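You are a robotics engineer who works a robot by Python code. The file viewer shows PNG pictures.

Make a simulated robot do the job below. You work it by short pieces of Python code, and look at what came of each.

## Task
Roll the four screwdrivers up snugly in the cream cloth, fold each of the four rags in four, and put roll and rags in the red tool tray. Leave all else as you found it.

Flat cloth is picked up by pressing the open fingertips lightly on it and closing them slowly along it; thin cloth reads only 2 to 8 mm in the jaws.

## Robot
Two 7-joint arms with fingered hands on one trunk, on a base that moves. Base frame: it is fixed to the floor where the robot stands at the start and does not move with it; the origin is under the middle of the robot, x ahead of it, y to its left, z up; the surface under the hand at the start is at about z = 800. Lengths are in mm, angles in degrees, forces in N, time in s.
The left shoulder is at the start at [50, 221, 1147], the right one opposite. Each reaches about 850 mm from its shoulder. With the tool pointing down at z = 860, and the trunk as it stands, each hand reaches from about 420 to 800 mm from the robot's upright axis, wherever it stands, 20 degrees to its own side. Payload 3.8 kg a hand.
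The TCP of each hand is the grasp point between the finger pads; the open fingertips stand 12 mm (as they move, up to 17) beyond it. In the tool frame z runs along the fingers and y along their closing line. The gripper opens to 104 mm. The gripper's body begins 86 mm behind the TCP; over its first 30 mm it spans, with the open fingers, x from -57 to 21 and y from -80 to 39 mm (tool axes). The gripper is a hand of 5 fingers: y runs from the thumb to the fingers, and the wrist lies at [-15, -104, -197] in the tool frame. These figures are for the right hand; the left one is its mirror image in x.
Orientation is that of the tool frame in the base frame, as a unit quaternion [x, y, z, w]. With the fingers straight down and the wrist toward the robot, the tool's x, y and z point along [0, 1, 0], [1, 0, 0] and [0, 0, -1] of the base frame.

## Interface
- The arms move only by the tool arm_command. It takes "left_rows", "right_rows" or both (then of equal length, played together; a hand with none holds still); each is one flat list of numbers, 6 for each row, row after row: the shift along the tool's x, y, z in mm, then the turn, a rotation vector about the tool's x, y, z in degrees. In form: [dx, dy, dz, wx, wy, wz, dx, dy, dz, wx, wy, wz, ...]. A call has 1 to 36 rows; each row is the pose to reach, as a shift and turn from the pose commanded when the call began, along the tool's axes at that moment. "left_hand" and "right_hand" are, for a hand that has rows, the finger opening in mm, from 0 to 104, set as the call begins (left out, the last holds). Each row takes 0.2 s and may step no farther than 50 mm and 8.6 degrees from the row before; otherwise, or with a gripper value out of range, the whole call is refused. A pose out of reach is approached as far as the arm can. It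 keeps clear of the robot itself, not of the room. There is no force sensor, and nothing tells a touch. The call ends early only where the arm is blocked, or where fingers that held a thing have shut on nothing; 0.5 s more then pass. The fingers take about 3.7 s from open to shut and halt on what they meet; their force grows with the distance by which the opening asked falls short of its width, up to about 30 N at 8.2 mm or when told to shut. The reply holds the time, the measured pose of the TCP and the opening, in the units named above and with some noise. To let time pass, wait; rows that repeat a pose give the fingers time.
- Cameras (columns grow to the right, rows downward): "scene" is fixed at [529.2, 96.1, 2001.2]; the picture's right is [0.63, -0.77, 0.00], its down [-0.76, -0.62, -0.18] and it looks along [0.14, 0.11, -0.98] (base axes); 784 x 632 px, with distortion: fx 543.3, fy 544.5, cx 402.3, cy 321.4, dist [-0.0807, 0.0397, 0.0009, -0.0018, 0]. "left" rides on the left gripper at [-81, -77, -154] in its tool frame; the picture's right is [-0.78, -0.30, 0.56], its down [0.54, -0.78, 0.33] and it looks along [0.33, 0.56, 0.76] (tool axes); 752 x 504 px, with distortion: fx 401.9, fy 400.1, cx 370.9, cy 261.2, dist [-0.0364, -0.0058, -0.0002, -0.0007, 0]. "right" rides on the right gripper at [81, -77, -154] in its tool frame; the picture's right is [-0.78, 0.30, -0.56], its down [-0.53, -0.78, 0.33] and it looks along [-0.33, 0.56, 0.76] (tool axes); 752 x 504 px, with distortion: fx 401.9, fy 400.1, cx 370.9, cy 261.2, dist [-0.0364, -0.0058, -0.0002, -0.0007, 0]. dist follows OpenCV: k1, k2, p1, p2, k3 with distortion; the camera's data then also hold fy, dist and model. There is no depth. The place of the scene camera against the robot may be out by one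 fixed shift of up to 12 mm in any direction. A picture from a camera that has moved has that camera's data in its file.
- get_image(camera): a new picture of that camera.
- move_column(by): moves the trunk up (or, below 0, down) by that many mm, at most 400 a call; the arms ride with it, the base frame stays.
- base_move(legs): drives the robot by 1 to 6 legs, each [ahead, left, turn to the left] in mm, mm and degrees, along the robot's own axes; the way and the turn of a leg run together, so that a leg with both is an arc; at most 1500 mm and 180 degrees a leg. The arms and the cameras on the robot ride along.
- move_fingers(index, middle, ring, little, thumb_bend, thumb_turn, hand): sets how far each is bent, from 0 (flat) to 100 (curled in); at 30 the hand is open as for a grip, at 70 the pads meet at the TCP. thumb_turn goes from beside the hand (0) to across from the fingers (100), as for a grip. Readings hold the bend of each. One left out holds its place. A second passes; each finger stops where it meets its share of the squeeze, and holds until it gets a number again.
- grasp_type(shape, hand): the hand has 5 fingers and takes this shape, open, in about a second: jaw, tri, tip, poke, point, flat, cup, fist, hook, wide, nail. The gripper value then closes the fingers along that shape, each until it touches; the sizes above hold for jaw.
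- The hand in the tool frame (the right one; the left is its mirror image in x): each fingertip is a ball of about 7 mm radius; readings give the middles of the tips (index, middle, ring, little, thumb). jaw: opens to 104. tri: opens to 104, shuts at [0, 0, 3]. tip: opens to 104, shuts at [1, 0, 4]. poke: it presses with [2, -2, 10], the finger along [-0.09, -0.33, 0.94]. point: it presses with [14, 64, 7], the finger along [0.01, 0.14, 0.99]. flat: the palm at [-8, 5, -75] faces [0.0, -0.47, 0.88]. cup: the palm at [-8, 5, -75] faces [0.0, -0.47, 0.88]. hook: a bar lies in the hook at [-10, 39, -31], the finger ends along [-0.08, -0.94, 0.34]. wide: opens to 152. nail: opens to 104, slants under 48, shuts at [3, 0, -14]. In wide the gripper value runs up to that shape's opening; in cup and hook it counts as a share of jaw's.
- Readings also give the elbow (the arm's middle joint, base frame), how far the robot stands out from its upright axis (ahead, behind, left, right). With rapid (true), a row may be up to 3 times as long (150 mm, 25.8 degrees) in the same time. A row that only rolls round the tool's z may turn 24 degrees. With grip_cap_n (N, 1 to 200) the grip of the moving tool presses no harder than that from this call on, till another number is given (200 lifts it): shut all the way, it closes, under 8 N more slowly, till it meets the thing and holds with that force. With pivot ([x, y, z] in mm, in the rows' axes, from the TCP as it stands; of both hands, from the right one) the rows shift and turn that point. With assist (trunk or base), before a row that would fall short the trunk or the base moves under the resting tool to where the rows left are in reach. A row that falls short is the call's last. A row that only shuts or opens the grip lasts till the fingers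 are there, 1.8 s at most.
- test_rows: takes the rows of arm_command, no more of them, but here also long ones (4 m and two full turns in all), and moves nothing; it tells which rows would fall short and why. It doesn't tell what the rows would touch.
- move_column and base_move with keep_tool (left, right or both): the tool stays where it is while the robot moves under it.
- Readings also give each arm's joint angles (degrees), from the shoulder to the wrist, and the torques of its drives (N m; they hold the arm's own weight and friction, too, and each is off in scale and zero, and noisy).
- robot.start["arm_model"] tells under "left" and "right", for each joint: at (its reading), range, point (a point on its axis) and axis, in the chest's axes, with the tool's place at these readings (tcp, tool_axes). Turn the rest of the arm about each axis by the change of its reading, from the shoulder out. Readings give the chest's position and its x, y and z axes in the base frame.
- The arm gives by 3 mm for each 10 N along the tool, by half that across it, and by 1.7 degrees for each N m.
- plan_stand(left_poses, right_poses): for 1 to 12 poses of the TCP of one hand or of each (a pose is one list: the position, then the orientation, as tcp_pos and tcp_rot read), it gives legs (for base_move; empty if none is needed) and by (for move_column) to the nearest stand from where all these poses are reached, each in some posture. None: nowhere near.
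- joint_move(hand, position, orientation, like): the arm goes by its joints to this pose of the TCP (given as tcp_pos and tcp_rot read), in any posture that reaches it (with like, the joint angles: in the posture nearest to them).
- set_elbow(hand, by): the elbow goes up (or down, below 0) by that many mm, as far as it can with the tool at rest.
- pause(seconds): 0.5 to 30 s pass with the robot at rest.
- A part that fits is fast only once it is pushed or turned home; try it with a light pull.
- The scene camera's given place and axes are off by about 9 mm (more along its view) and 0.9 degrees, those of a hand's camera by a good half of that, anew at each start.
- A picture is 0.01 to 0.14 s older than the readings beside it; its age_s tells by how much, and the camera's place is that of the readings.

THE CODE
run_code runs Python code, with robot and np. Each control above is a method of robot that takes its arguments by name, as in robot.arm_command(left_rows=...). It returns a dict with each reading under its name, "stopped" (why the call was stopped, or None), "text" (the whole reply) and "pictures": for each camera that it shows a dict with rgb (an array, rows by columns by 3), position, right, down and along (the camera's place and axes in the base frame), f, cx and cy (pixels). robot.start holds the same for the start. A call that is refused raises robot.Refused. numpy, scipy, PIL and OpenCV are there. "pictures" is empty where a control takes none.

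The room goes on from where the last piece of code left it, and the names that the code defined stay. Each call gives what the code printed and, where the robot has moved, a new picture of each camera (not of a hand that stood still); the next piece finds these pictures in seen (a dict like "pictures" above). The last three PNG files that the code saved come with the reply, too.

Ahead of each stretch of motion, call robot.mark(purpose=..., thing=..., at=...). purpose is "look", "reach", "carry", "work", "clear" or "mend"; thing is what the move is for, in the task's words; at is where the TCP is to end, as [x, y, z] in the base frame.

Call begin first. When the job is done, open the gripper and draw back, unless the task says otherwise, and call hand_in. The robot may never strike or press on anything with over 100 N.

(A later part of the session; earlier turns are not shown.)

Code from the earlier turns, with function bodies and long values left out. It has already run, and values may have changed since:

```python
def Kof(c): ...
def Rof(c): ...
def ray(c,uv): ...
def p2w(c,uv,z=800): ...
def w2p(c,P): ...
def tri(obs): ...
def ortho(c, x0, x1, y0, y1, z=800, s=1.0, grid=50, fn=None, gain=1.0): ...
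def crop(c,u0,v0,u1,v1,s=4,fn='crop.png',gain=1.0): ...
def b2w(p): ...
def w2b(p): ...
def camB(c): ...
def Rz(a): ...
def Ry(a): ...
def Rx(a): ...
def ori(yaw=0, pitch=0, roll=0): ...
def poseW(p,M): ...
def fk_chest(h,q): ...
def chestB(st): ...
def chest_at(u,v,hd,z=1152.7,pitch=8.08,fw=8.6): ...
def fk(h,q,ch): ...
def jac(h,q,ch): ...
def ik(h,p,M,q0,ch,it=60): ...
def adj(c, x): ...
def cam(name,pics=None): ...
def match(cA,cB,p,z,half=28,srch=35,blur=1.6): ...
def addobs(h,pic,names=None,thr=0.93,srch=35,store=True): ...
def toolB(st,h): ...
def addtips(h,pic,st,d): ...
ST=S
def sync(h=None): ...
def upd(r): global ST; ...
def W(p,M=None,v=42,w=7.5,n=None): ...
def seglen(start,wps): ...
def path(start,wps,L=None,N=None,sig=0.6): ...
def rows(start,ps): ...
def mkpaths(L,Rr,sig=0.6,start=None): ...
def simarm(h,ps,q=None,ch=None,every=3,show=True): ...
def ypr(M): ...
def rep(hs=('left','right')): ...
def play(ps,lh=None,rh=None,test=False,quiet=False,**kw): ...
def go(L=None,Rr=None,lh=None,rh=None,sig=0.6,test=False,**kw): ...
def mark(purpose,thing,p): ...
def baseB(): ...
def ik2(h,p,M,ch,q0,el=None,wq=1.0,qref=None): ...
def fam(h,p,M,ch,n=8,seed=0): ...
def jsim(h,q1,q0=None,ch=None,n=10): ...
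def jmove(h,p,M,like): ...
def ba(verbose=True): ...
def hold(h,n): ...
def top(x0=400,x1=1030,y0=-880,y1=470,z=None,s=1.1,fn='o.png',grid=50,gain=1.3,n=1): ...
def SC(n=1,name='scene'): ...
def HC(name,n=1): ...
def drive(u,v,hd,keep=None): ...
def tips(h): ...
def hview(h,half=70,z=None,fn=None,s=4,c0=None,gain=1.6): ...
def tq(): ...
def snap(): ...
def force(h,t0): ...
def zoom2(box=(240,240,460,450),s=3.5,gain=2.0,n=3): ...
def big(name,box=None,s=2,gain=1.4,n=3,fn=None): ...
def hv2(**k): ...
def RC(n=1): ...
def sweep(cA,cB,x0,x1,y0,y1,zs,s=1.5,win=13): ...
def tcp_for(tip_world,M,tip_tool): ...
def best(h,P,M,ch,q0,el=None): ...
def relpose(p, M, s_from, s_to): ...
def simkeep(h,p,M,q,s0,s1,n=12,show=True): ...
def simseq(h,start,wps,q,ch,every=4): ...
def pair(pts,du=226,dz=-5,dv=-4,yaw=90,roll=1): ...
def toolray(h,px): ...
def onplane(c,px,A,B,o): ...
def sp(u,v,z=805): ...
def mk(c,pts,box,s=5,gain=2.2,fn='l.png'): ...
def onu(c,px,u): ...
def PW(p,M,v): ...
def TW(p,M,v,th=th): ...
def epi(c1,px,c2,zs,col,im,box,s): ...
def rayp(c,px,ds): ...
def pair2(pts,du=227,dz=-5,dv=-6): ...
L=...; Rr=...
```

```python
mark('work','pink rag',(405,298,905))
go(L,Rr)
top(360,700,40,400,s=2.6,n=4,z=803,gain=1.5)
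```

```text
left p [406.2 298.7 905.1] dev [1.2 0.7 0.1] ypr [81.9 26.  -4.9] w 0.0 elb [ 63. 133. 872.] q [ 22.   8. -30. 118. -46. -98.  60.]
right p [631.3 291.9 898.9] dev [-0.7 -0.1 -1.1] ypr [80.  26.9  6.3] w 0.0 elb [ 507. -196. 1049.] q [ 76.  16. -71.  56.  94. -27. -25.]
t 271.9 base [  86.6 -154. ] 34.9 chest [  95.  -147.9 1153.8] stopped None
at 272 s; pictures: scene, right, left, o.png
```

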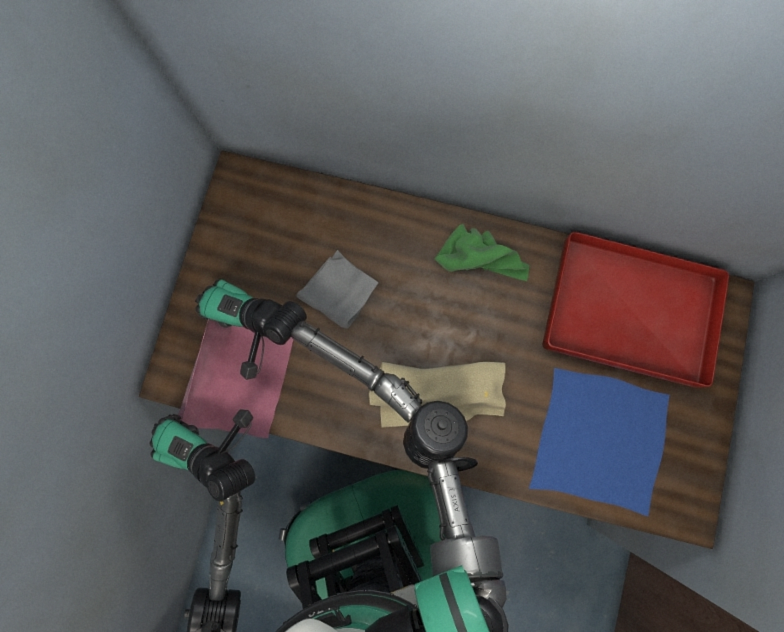

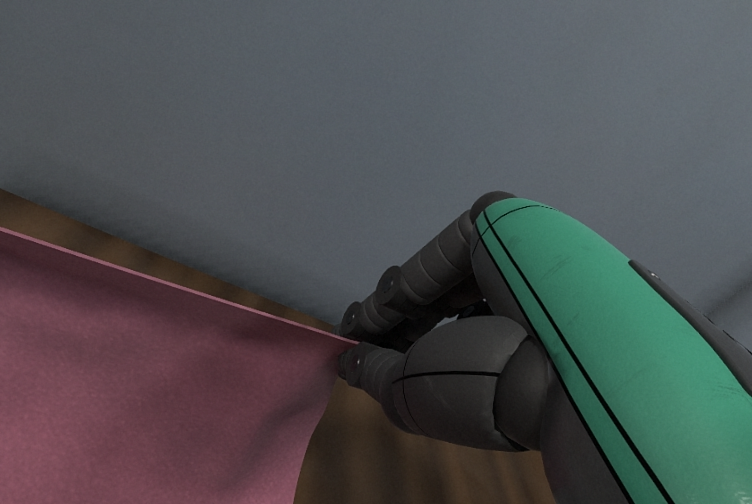

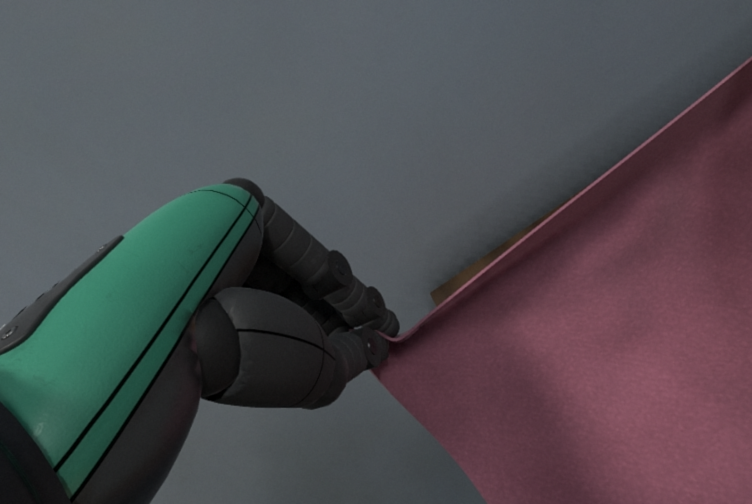

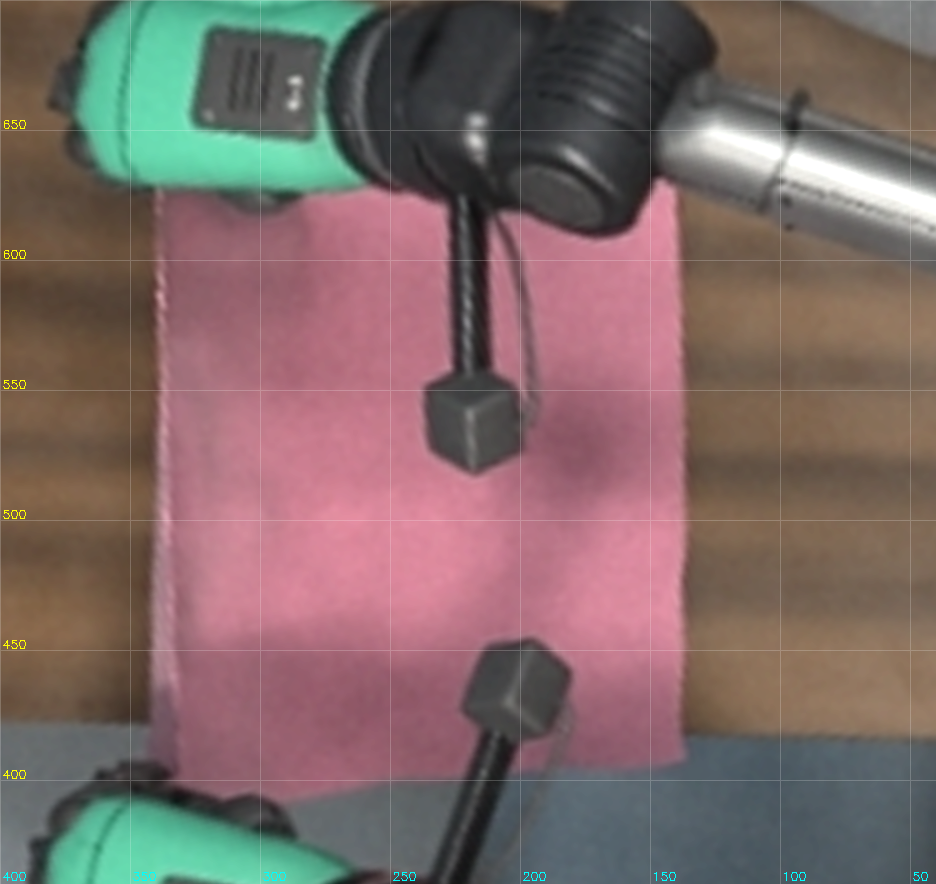

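```python
L,Rr=pair2([(407,262,914,84,28,84,28,25),(410,205,895,85,32,87,32,28),(412,170,858,85,35,88,35,22),(412,155,826,85,38,88,38,16)])
mark('work','pink rag',(412,152,820))
go(L,Rr)
top(360,700,40,400,s=2.6,n=4,z=803,gain=1.5)
```

```text
left p [413.9 154.4 827.3] dev [ 1.9 -0.6  1.3] ypr [84.9 38.1 -5. ] w 0.0 elb [ 62.  75. 862.] q [  17.    1.  -56.  101.  -70. -106.   83.]
right p [638.1 149.3 820.2] dev [-0.9  0.3 -0.8] ypr [87.9 37.9  6.4] w 0.0 elb [ 481. -320.  962.] q [ 47.  33. -47.  71. 121. -35. -73.]
t 274.4 base [  86.6 -154. ] 34.9 chest [  95.2 -148.1 1153.4] stopped None
at 274 s; pictures: scene, right, left, o.png
```

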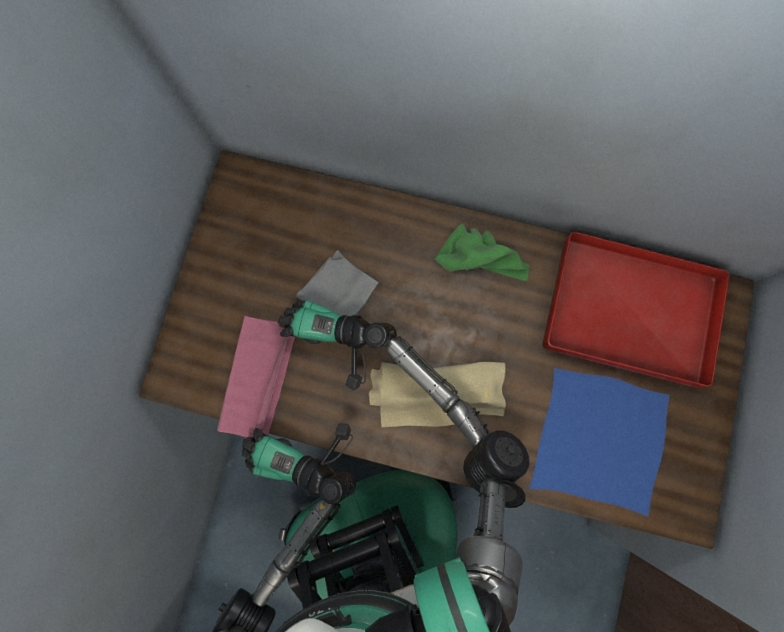

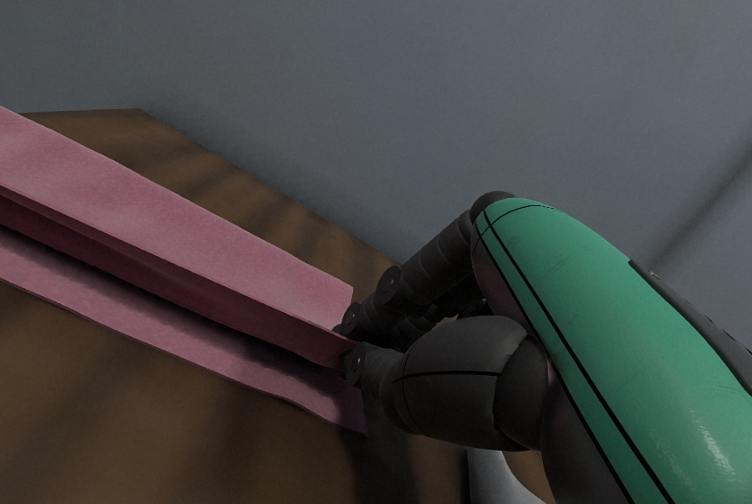

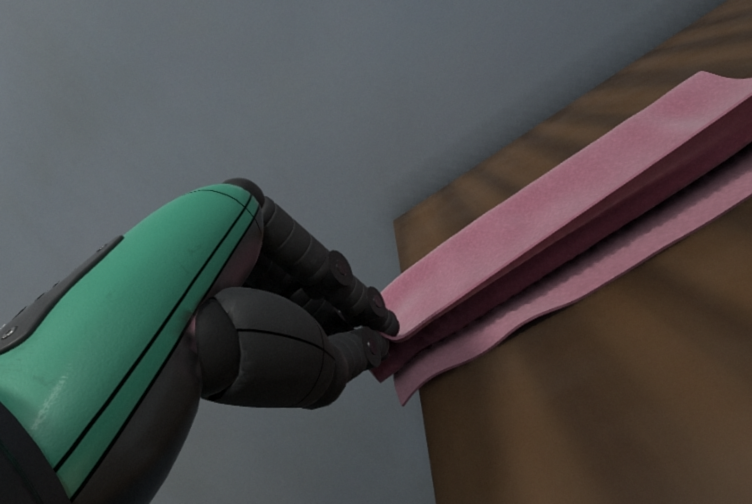

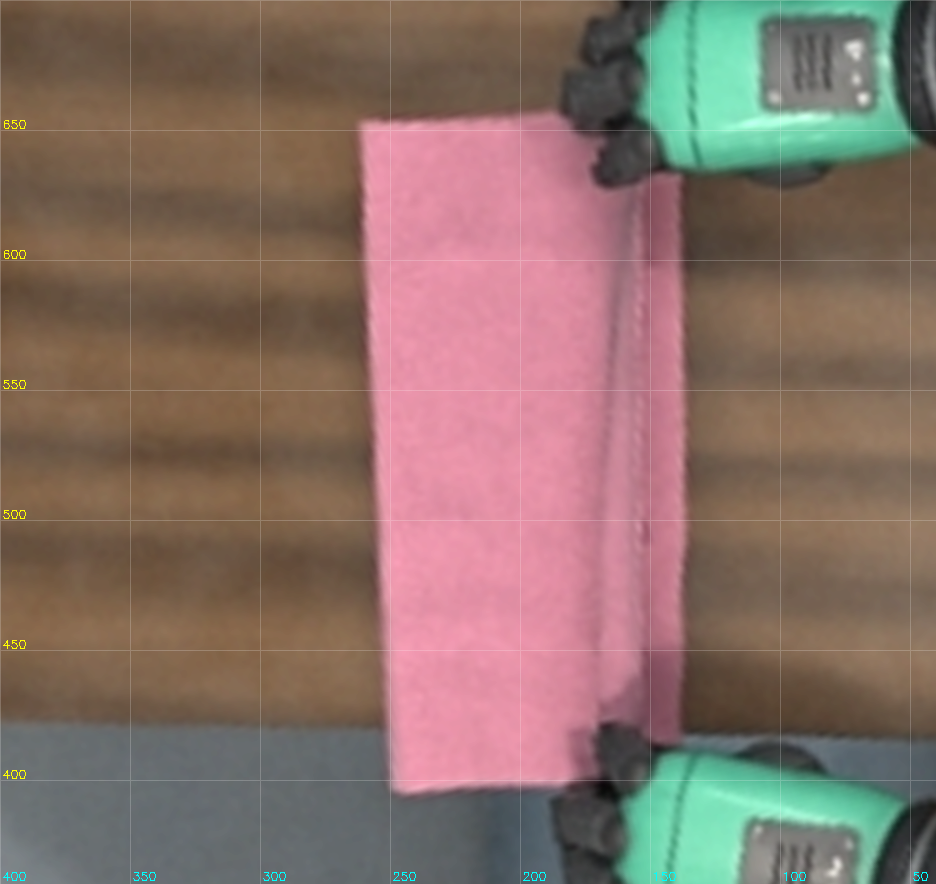

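```python
cs,cl,cr=HC('scene',2),HC('left',3),HC('right',3); o=np.array(cs['position'])
A,B=np.array([450,153,803.]),np.array([620,154,803.])
for px in [(460,292),(560,228),(660,162),(750,101)]: print('L top edge',onplane(cl,px,A,B,o).round(1))
for px in [(403,404),(470,361),(530,322),(600,291),(700,228)]: print('L bottom edge',p2w(cl,np.array(px,float),802).round(1))
print('R far corner',p2w(cr,np.array((367,436.)),796.5).round(1), 'fold far',p2w(cr,np.array((352,288.)),802).round(1))
mk(cl,[],(340,220,620,420),s=4,gain=2.2,fn='l.png')
```

```text
L top edge [458.  147.4 826. ]
L top edge [505.9 147.4 827.3]
L top edge [550.7 147.2 829. ]
L top edge [590.  147.  830.7]
L bottom edge [412.1 132.2 802. ]
L bottom edge [446.  135.5 802. ]
L bottom edge [475.6 138.4 802. ]
L bottom edge [504.4 133.  802. ]
L bottom edge [548.6 135.4 802. ]
R far corner [655.7 130.7 796.5] fold far [652.  261.8 802. ]
at 274 s; pictures: l.png
```

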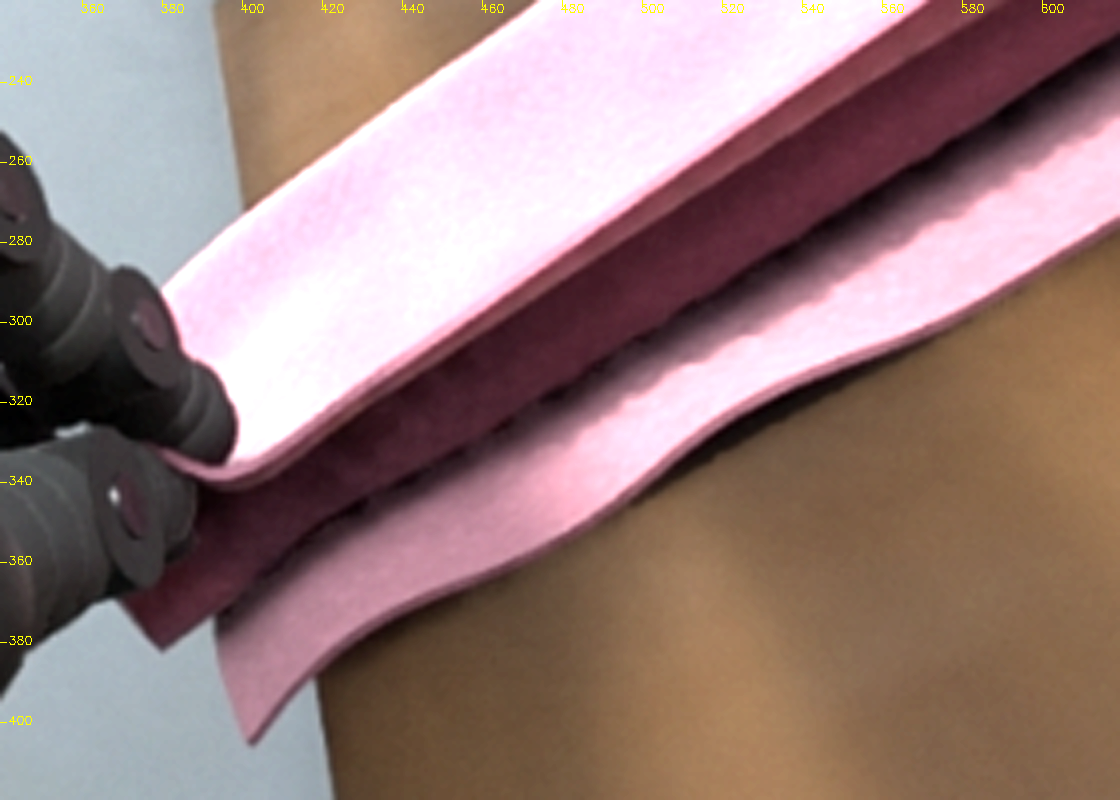

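```python
go([W((413,148,819),ori(85,42,-5),v=10)],[W((639,142,814),ori(88,42,6),v=10)],quiet=True)
mark('reach','pink rag',(412,193,803))
L=[W((412,146,823),n=2),W((405,125,826),v=15),W((372,135,828),ori(60,40,0),v=25),W((372,190,808),ori(2,42,0),v=30),W((396,192,801),ori(2,42,0),v=14)]
Rr=[W((639,140,823),n=2),W((639,118,830),v=15),W((640,85,868),ori(88,35,3),v=25),W((645,40,890),ori(90,28,0),v=30),W((645,35,892),v=30)]
go(L,Rr,test=True)
```

```text
left 0 [412.7 147.5 820.1] q [  17.    1.  -58.   97.  -74. -107.   85.] err 0.0 0.0 elb [ 62.  73. 862.] wr [363. -57. 895.]
left 3 [405.3 130.4 825.4] q [  16.    1.  -60.   99.  -75. -108.   84.] err 0.1 0.0 elb [ 57.  68. 861.] wr [352. -73. 901.]
left 6 [377.1 134.1 827.5] q [ 11.  17. -63. 118. -68. -96.  78.] err 0.0 0.0 elb [-14. 121. 862.] wr [268. -43. 910.]
left 9 [372.  152.5 821.6] q [ 10.  38. -62. 129. -57. -76.  82.] err 0.0 0.0 elb [-74. 200. 903.] wr [206.  26. 903.]
left 12 [372.  172.6 814.3] q [ 13.  58. -59. 131. -52. -50.  94.] err 0.0 0.0 elb [-110.  265.  975.] wr [171. 114. 893.]
left 15 [378.2 189.9 806.4] q [ 16.  67. -55. 124. -65. -25. 113.] err 0.0 0.0 elb [-120.  287. 1014.] wr [168. 195. 883.]
left 17 [396. 192. 801.] q [ 18.  63. -56. 121. -63. -22. 111.] err 0.0 0.0 elb [-108.  285. 1000.] wr [186. 200. 878.]
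right 0 [639.  141.5 816.4] q [ 43.  32. -42.  70. 125. -37. -82.] err 0.0 0.0 elb [ 468. -324.  948.] wr [667. -67. 891.]
right 3 [639.  121.8 829.9] q [ 41.  36. -42.  76. 125. -36. -79.] err 0.0 0.0 elb [ 471. -347.  954.] wr [667. -87. 906.]
right 6 [639.9  89.6 862.4] q [ 45.  48. -48.  88. 119. -31. -63.] err 0.0 0.0 elb [ 488. -390.  992.] wr [ 660. -111.  960.]
right 9 [641.6  70.7 875. ] q [ 48.  53. -50.  92. 116. -31. -57.] err 0.1 0.0 elb [ 494. -408. 1012.] wr [ 659. -124.  984.]
right 12 [643.4  54.2 883. ] q [ 50.  57. -51.  95. 114. -32. -53.] err 0.1 0.0 elb [ 496. -420. 1026.] wr [ 660. -135. 1001.]
right 15 [644.9  39.2 890.3] q [ 51.  60. -52.  97. 112. -33. -50.] err 0.0 0.0 elb [ 496. -431. 1038.] wr [ 660. -146. 1015.]
right 17 [645.  35. 892.] q [ 50.  61. -51.  97. 113. -34. -51.] err 0.0 0.0 elb [ 495. -434. 1039.] wr [ 660. -150. 1017.]
18 rows: every row is in reach
left fingertips at the last pose, as now bent (base frame): [[285.0, 338.0, 800.0], [274.0, 355.0, 798.0], [264.0, 367.0, 801.0], [252.0, 377.0, 811.0], [276.0, 343.0, 798.0]]
right fingertips at the last pose, as now bent (base frame): [[560.0, 309.0, 890.0], [577.0, 315.0, 889.0], [594.0, 318.0, 892.0], [610.0, 320.0, 904.0], [570.0, 307.0, 890.0]]
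at 275 s; pictures: scene, right, left
```

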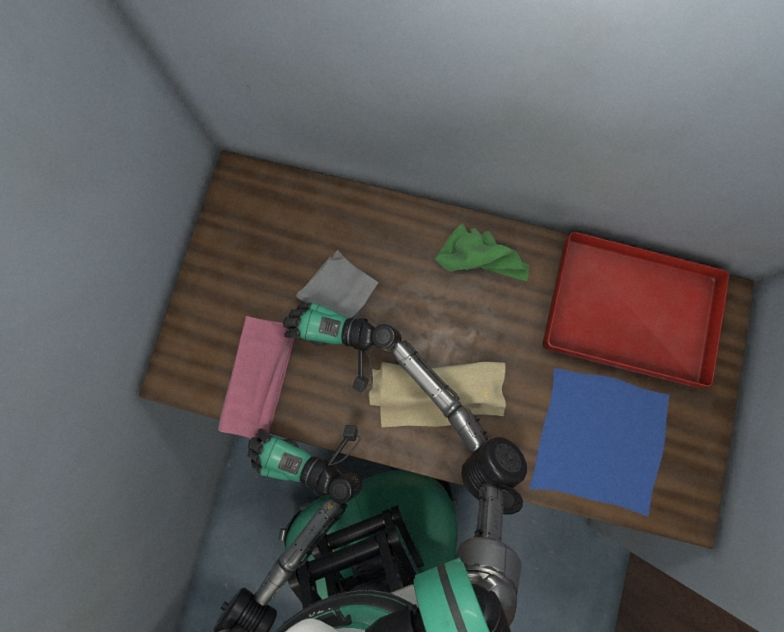

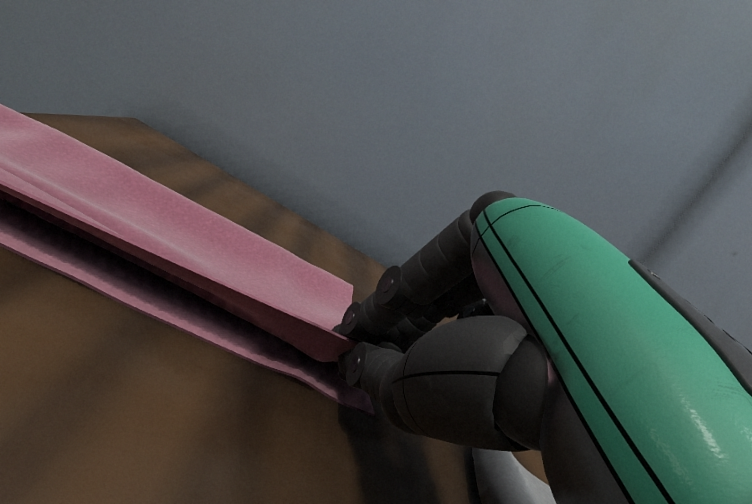

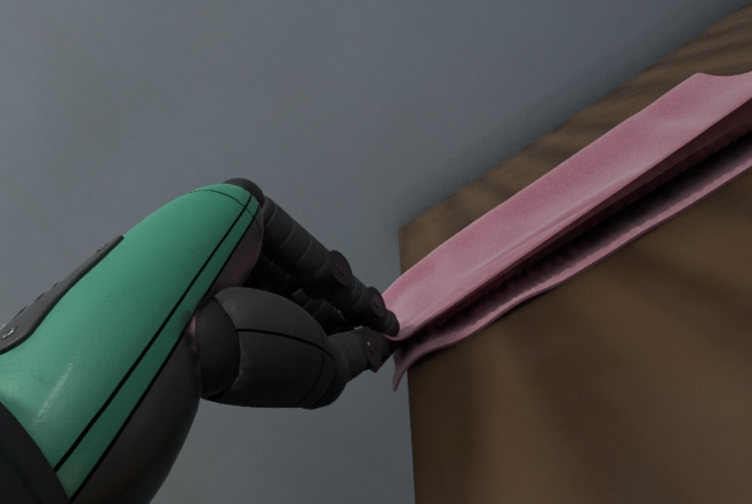

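```python
L[0]=W((412,146,828),n=2); L[1]=W((403,122,831),v=15); L[2]=W((372,135,830),ori(60,40,0),v=25)
go(L,Rr,lh=36,rh=24)
top(360,700,40,400,s=2.6,n=4,z=803,gain=1.5); big('left',box=(220,130,560,450),s=3,gain=2.2)
```

```text
left p [396.9 191.5 801.4] dev [ 0.9 -0.5  0.4] ypr [ 2.3 41.8 -0.2] w 35.5 elb [-113.  277.  992.] q [ 14.  62. -51. 121. -60. -21. 106.]
right p [645.2  34.8 892.1] dev [ 0.2 -0.2  0.1] ypr [90. 28.  0.] w 26.5 elb [ 495. -434. 1040.] q [ 51.  61. -52.  98. 113. -33. -51.]
t 279.3 base [  86.6 -154. ] 34.9 chest [  95.3 -148.1 1153. ] stopped None
at 279 s; pictures: scene, right, left, o.png, left.png
```

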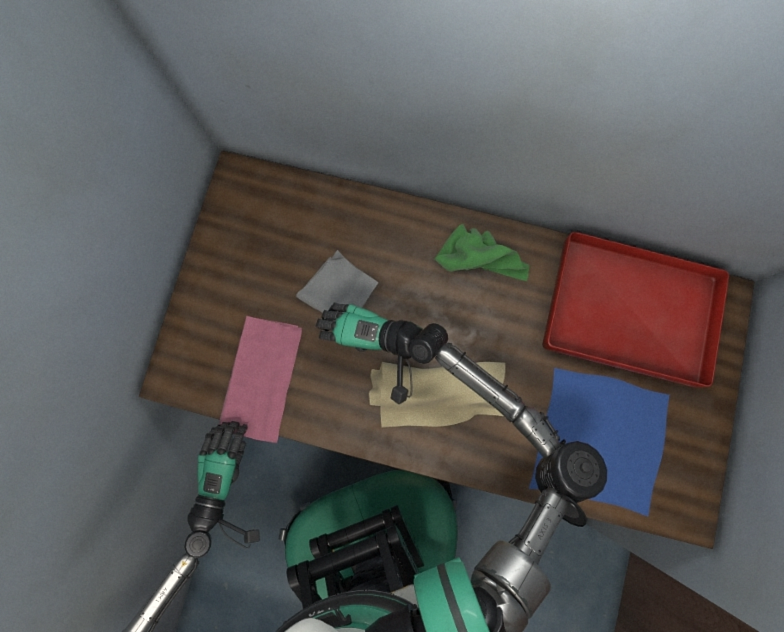

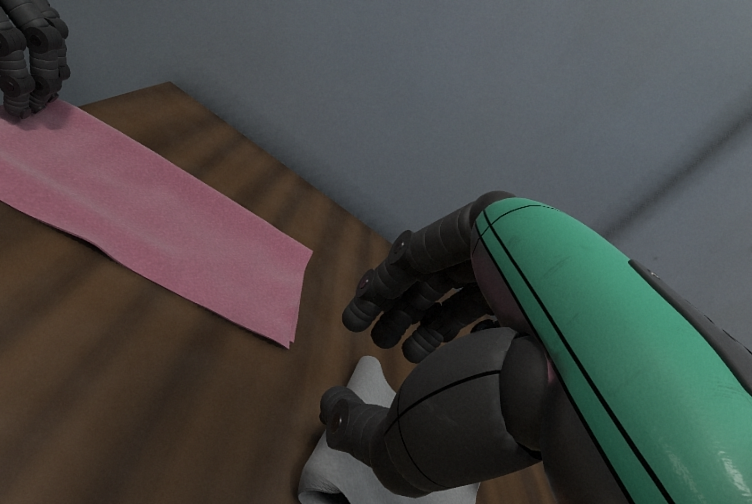

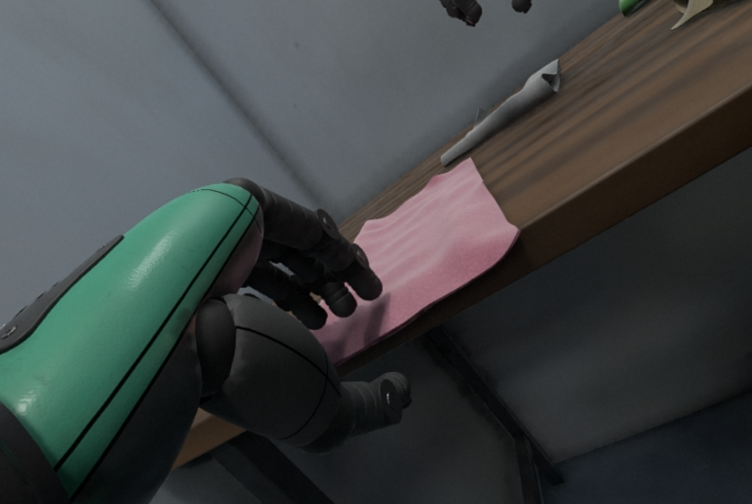

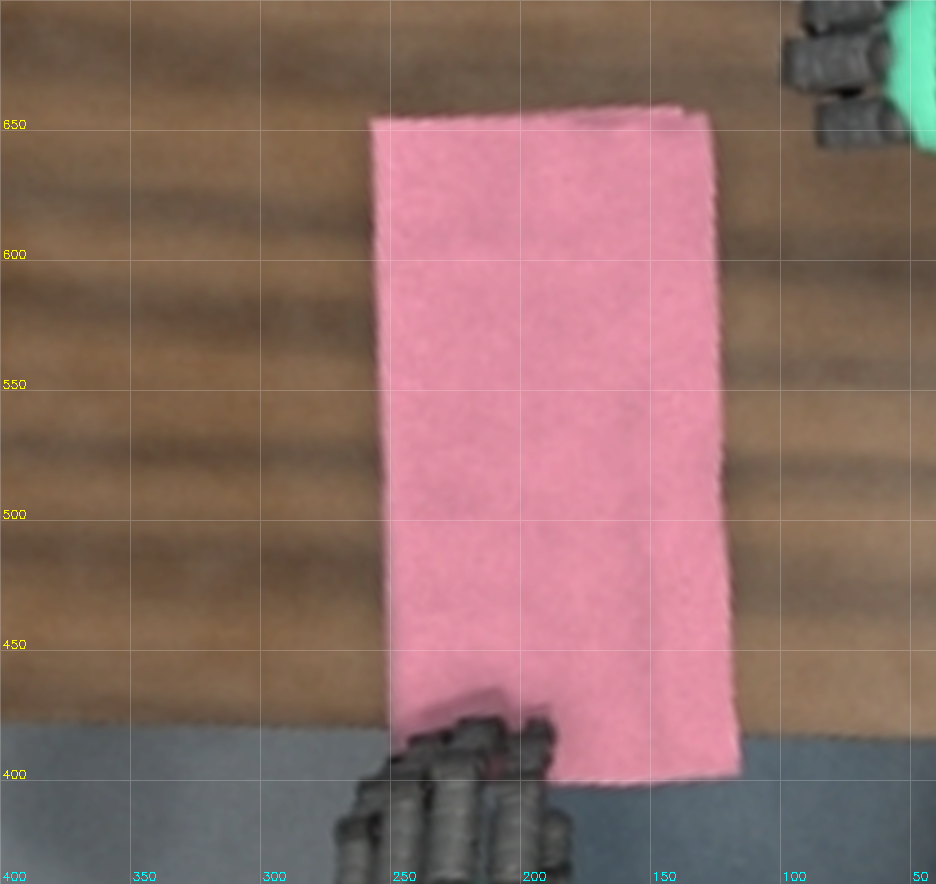

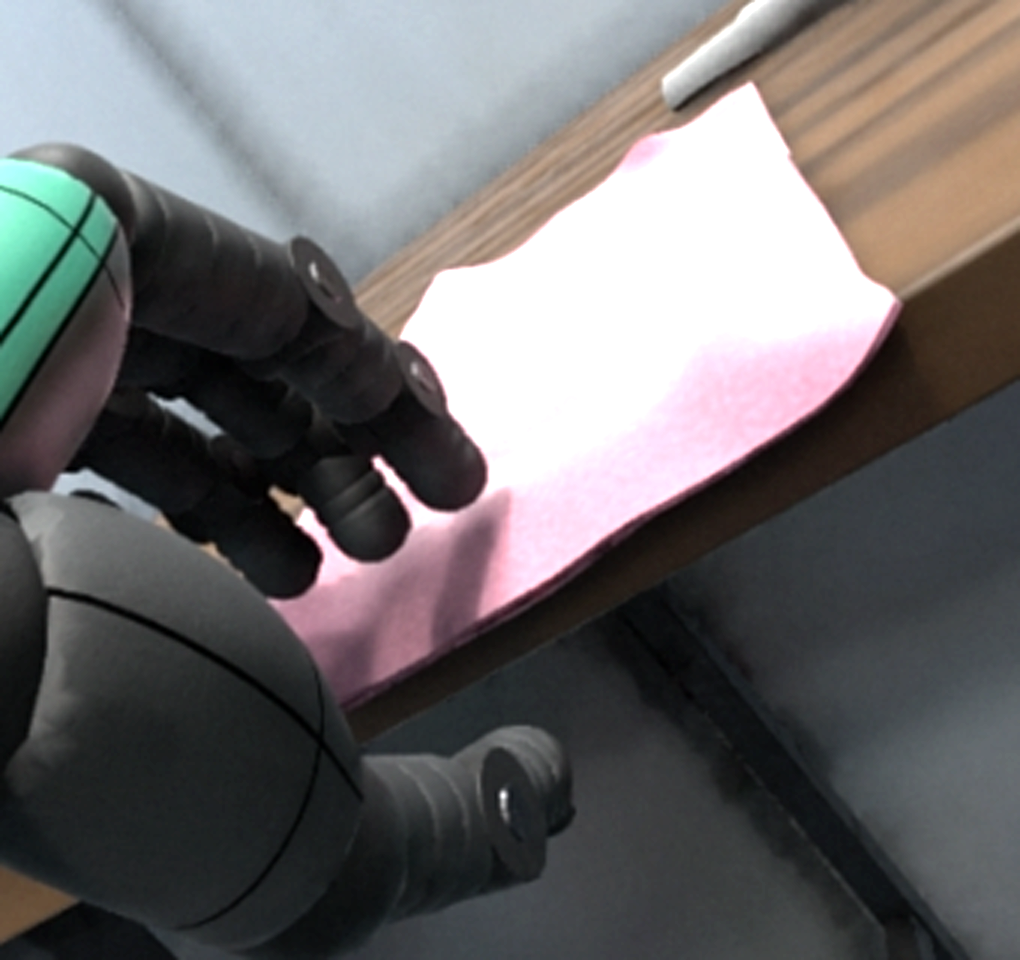

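```python
M=ori(2,42,0)
go([W((424,184,800.5),v=14)],quiet=True)
mark('work','pink rag',(606,194,828))
go([W((414,184,812),n=4),W((414,184,813),n=2)],lh=0,sig=0,grip_cap_n=25)
big('left',box=(260,200,560,450),s=3,gain=2.0); print(ST['left_fingertips'])
```

```text
left p [414.8 183.8 813.9] dev [ 0.8 -0.2  0.9] ypr [ 2.2 41.9 -0.1] w 0.0 elb [-96. 282. 988.] q [ 20.  60. -54. 122. -51. -22.  98.]
t 282.1 base [  86.6 -154. ] 34.9 chest [  95.3 -148.2 1153. ] stopped None
[[-5.7, 4.2, 4.1], [11.8, 3.2, 6.6], [28.0, -0.2, 0.9], [43.0, 2.0, -12.6], [1.0, -10.6, 5.6]]
at 282 s; pictures: scene, left, left.png
```

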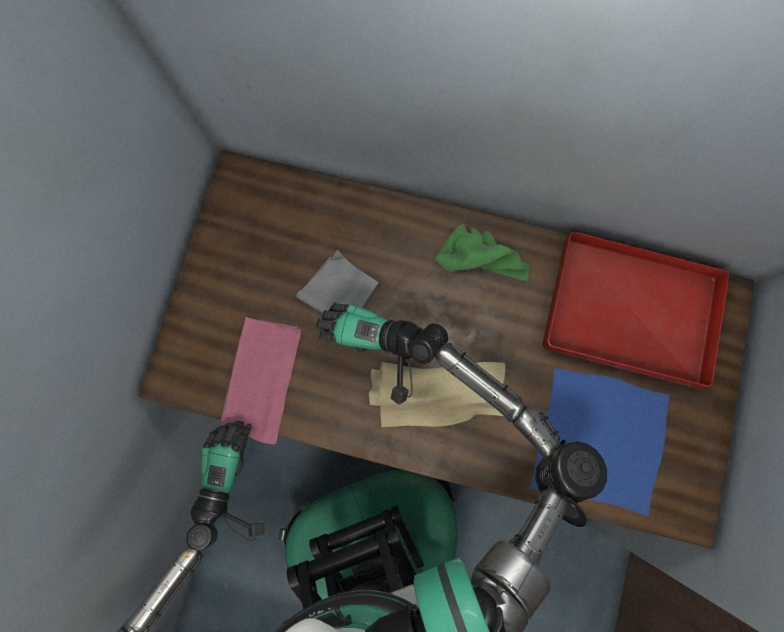

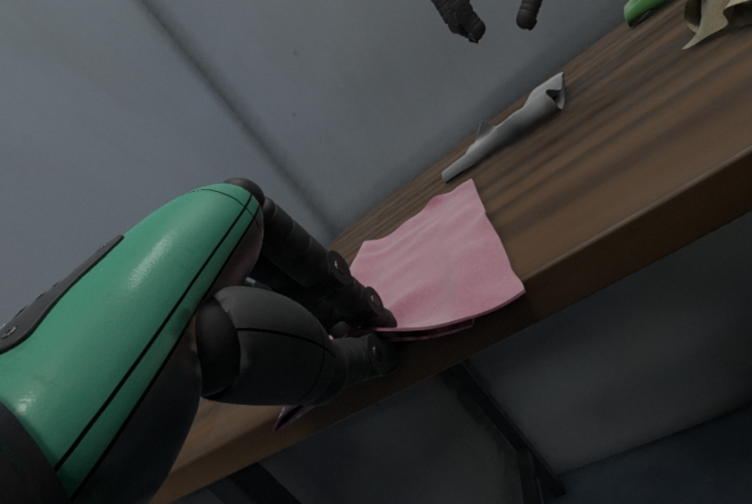

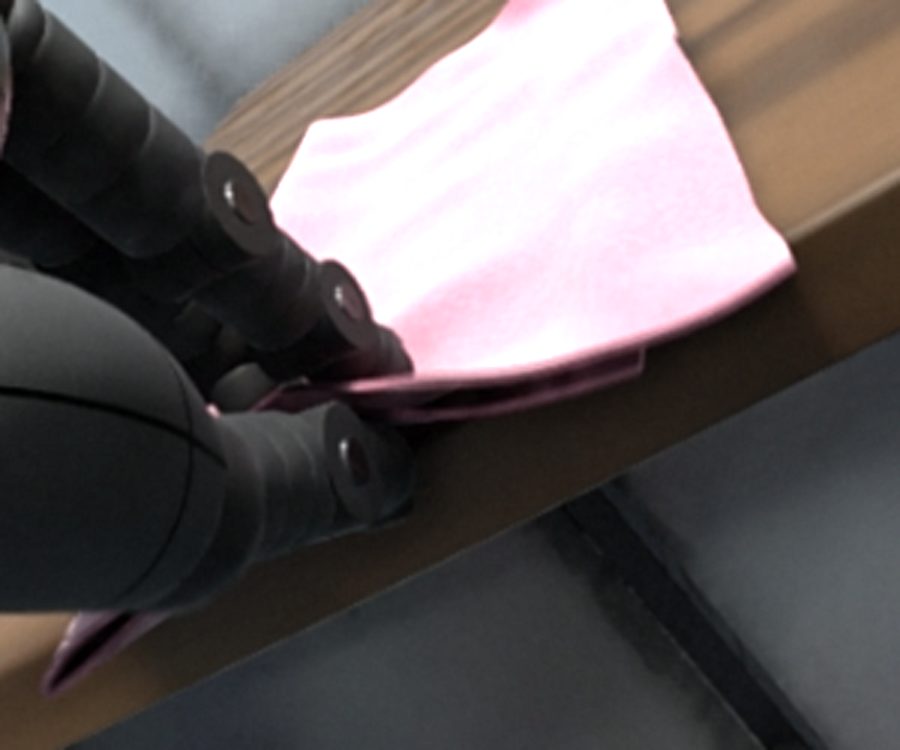

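```python
L=[W((424,185,848),ori(2,38,0),v=20),W((462,186,895),ori(2,24,0),v=28),W((512,188,912),ori(2,10,0),v=28)]
go(L,test=True); go(L)
r=upd(robot.move_fingers(index=46,middle=46,ring=38,little=38,hand='left')); print(ST['left_fingertips'],ST['left_bend'])
big('right',box=(0,0,400,400),s=2.4,gain=1.9)
```

```text
left 0 [417.1 184.3 823.7] q [ 23.  61. -57. 123. -44. -23.  93.] err 0.0 0.0 elb [-92. 289. 997.] wr [209. 192. 905.]
left 3 [452.7 185.8 882.2] q [ 59.  61. -75. 127.  12. -36.  60.] err 0.2 0.0 elb [ -29.  330. 1049.] wr [ 268.  194. 1009.]
left 6 [512. 188. 912.] q [ 80.  45. -80. 110.  49. -53.  40.] err 0.0 0.0 elb [  74.  332. 1083.] wr [ 374.  198. 1088.]
7 rows: every row is in reach
left fingertips at the last pose, as now bent (base frame): [[392.0, 385.0, 908.0], [379.0, 401.0, 908.0], [371.0, 413.0, 911.0], [364.0, 426.0, 924.0], [379.0, 386.0, 907.0]]
left p [512.9 188.1 911.9] dev [ 0.9  0.1 -0.1] ypr [ 2.   9.8 -0. ] w 0.0 elb [  75.  331. 1079.] q [ 79.  44. -78. 110.  49. -54.  39.]
t 284.5 base [  86.6 -154. ] 34.9 chest [  94.9 -148.1 1153.4] stopped None
[[-6.7, 46.6, 5.1], [11.0, 36.3, 4.2], [26.3, 34.3, 3.3], [42.7, 44.0, -13.2], [-4.4, 30.3, -15.7]] [40.0, 48.0, 48.0, 44.0, 79.0, 100.0]
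at 286 s; pictures: scene, left, right.png
```

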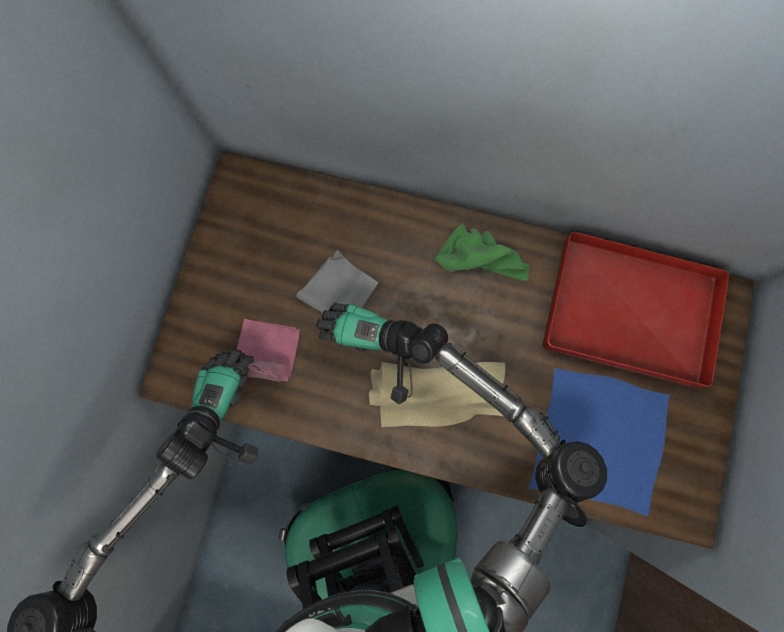

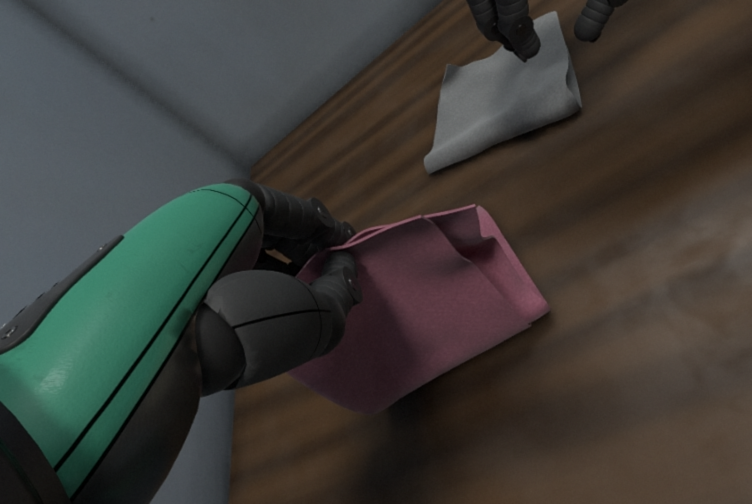

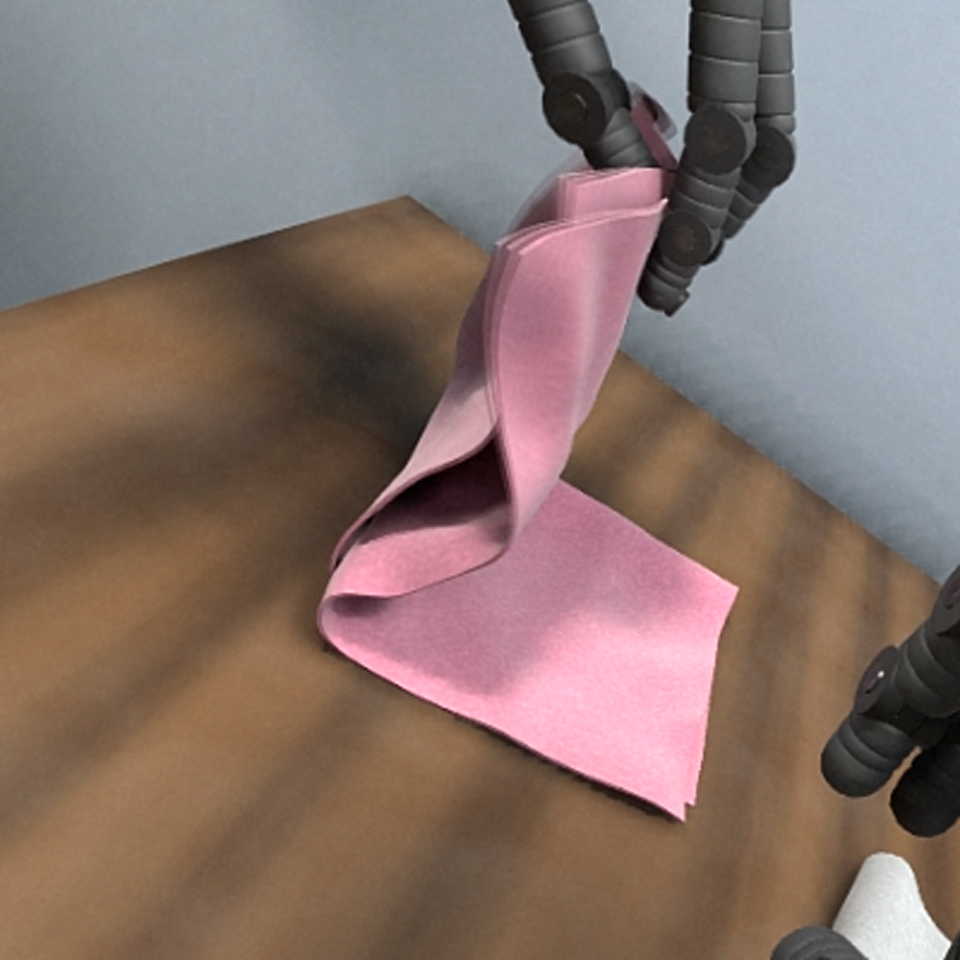

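```python
off=(-5,35,-7)
L=[PW((590,186,895),ori(2,0,0),25),PW((622,187,862),ori(2,-8,0),22),PW((636,188,838),ori(2,-12,0),15)]
go(L); print(ST['left_fingertips'])
top(480,720,80,320,s=3.5,n=3,z=808); big('right',box=(60,100,400,400),s=3,gain=1.7)
```

```text
left p [600.5 191.5 838.8] dev [ 0.4 -0.2  0.4] ypr [  1.8 -12.   -0.1] w 7.0 elb [ 213.  246. 1079.] q [ 83.  12. -82.  60.  69. -63.  16.]
t 288.8 base [  86.6 -154. ] 34.9 chest [  94.9 -148.2 1154. ] stopped None
[[-5.8, 42.1, 4.0], [10.8, 37.9, 3.5], [26.2, 48.8, -0.5], [43.1, 50.1, -14.3], [-5.2, 29.9, -14.0]]
at 289 s; pictures: scene, left, o.png, right.png
```

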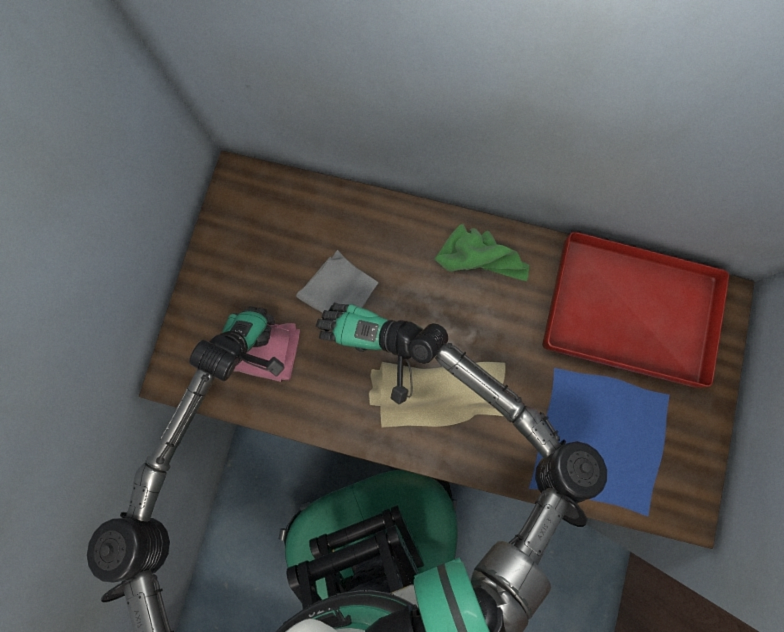

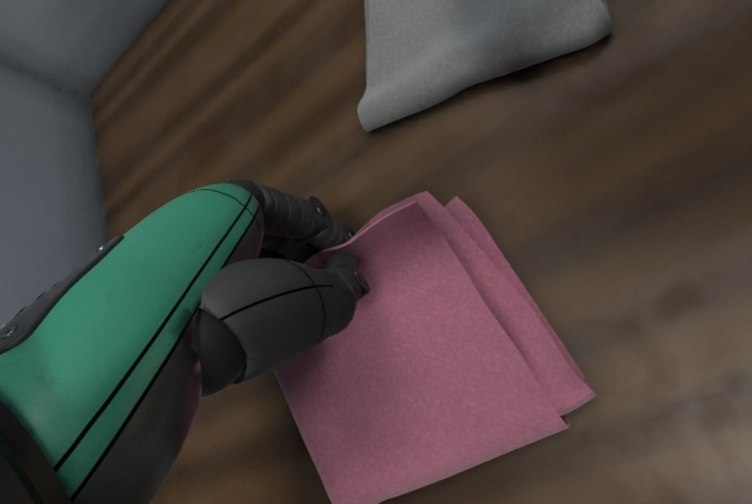

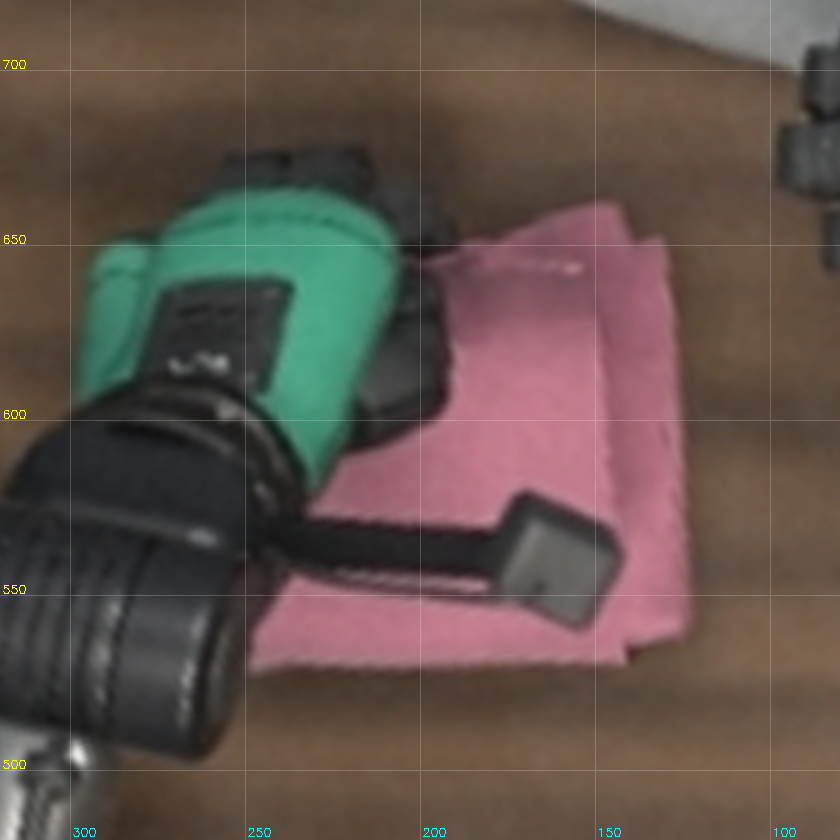

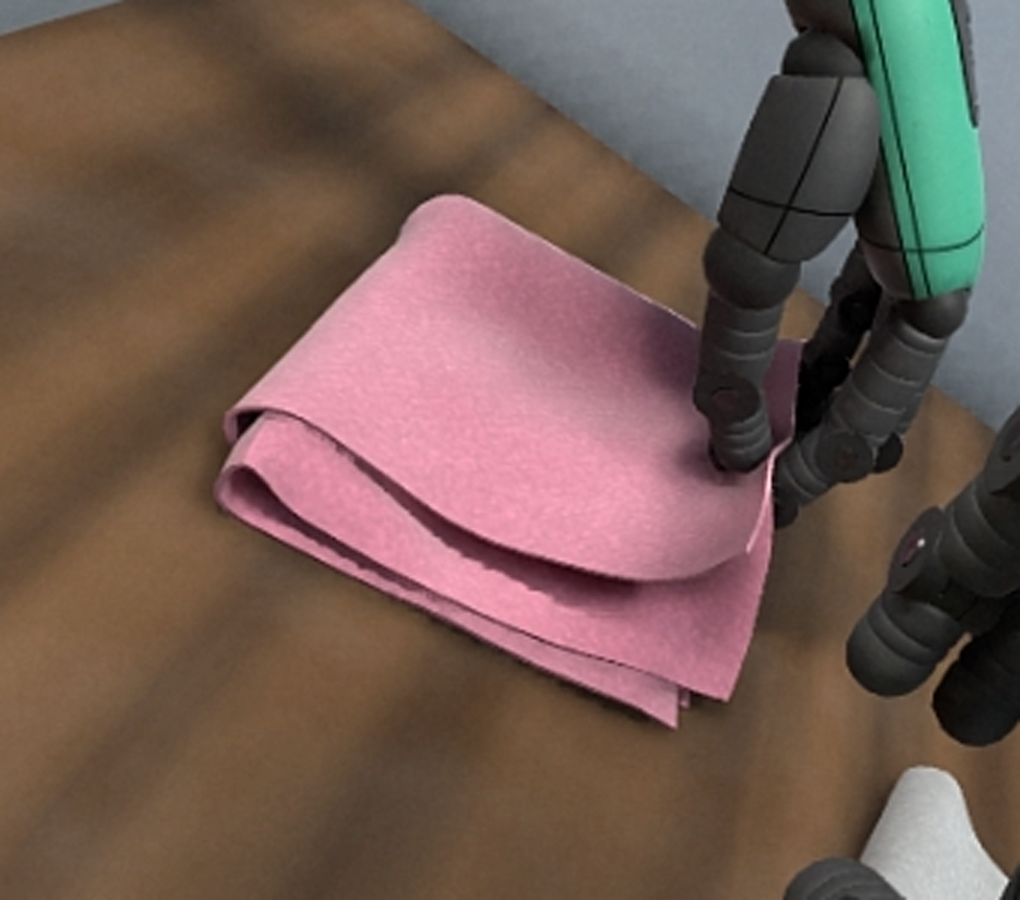

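```python
mark('clear','pink rag',(610,192,870))
go([W((592,191,835),v=8)],quiet=True)
go([W((592,191,835),n=3),W((611,192,836),v=12),W((606,192,875),ori(4,0,0),v=25)],lh=70,quiet=True)
M=ori(14,22,0); th2=(0,-20,3)
mark('carry','pink rag',(715,245,820))
go([TW((540,186,860),ori(8,15,0),35,th2),TW((512,180,845),M,25,th2),TW((512,180,810),M,15,th2)],lh=26)
top(480,900,40,380,s=2.4,n=3,z=808); big('right',box=(60,100,400,400),s=3,gain=1.7); print(tips('left').round())
```

```text
left p [529.6 183.7 820.5] dev [ 0.7 -0.5  0.2] ypr [14.  21.7 -0.3] w 26.2 elb [  72.  308. 1016.] q [ 64.  40. -82. 107.   7. -49.  70.]
t 294.0 base [  86.6 -154. ] 34.9 chest [  95.  -148.  1154.1] stopped None
[[551. 183. 824.]
 [546. 199. 825.]
 [542. 215. 828.]
 [536. 230. 840.]
 [512. 179. 810.]]
at 294 s; pictures: scene, left, o.png, right.png
```

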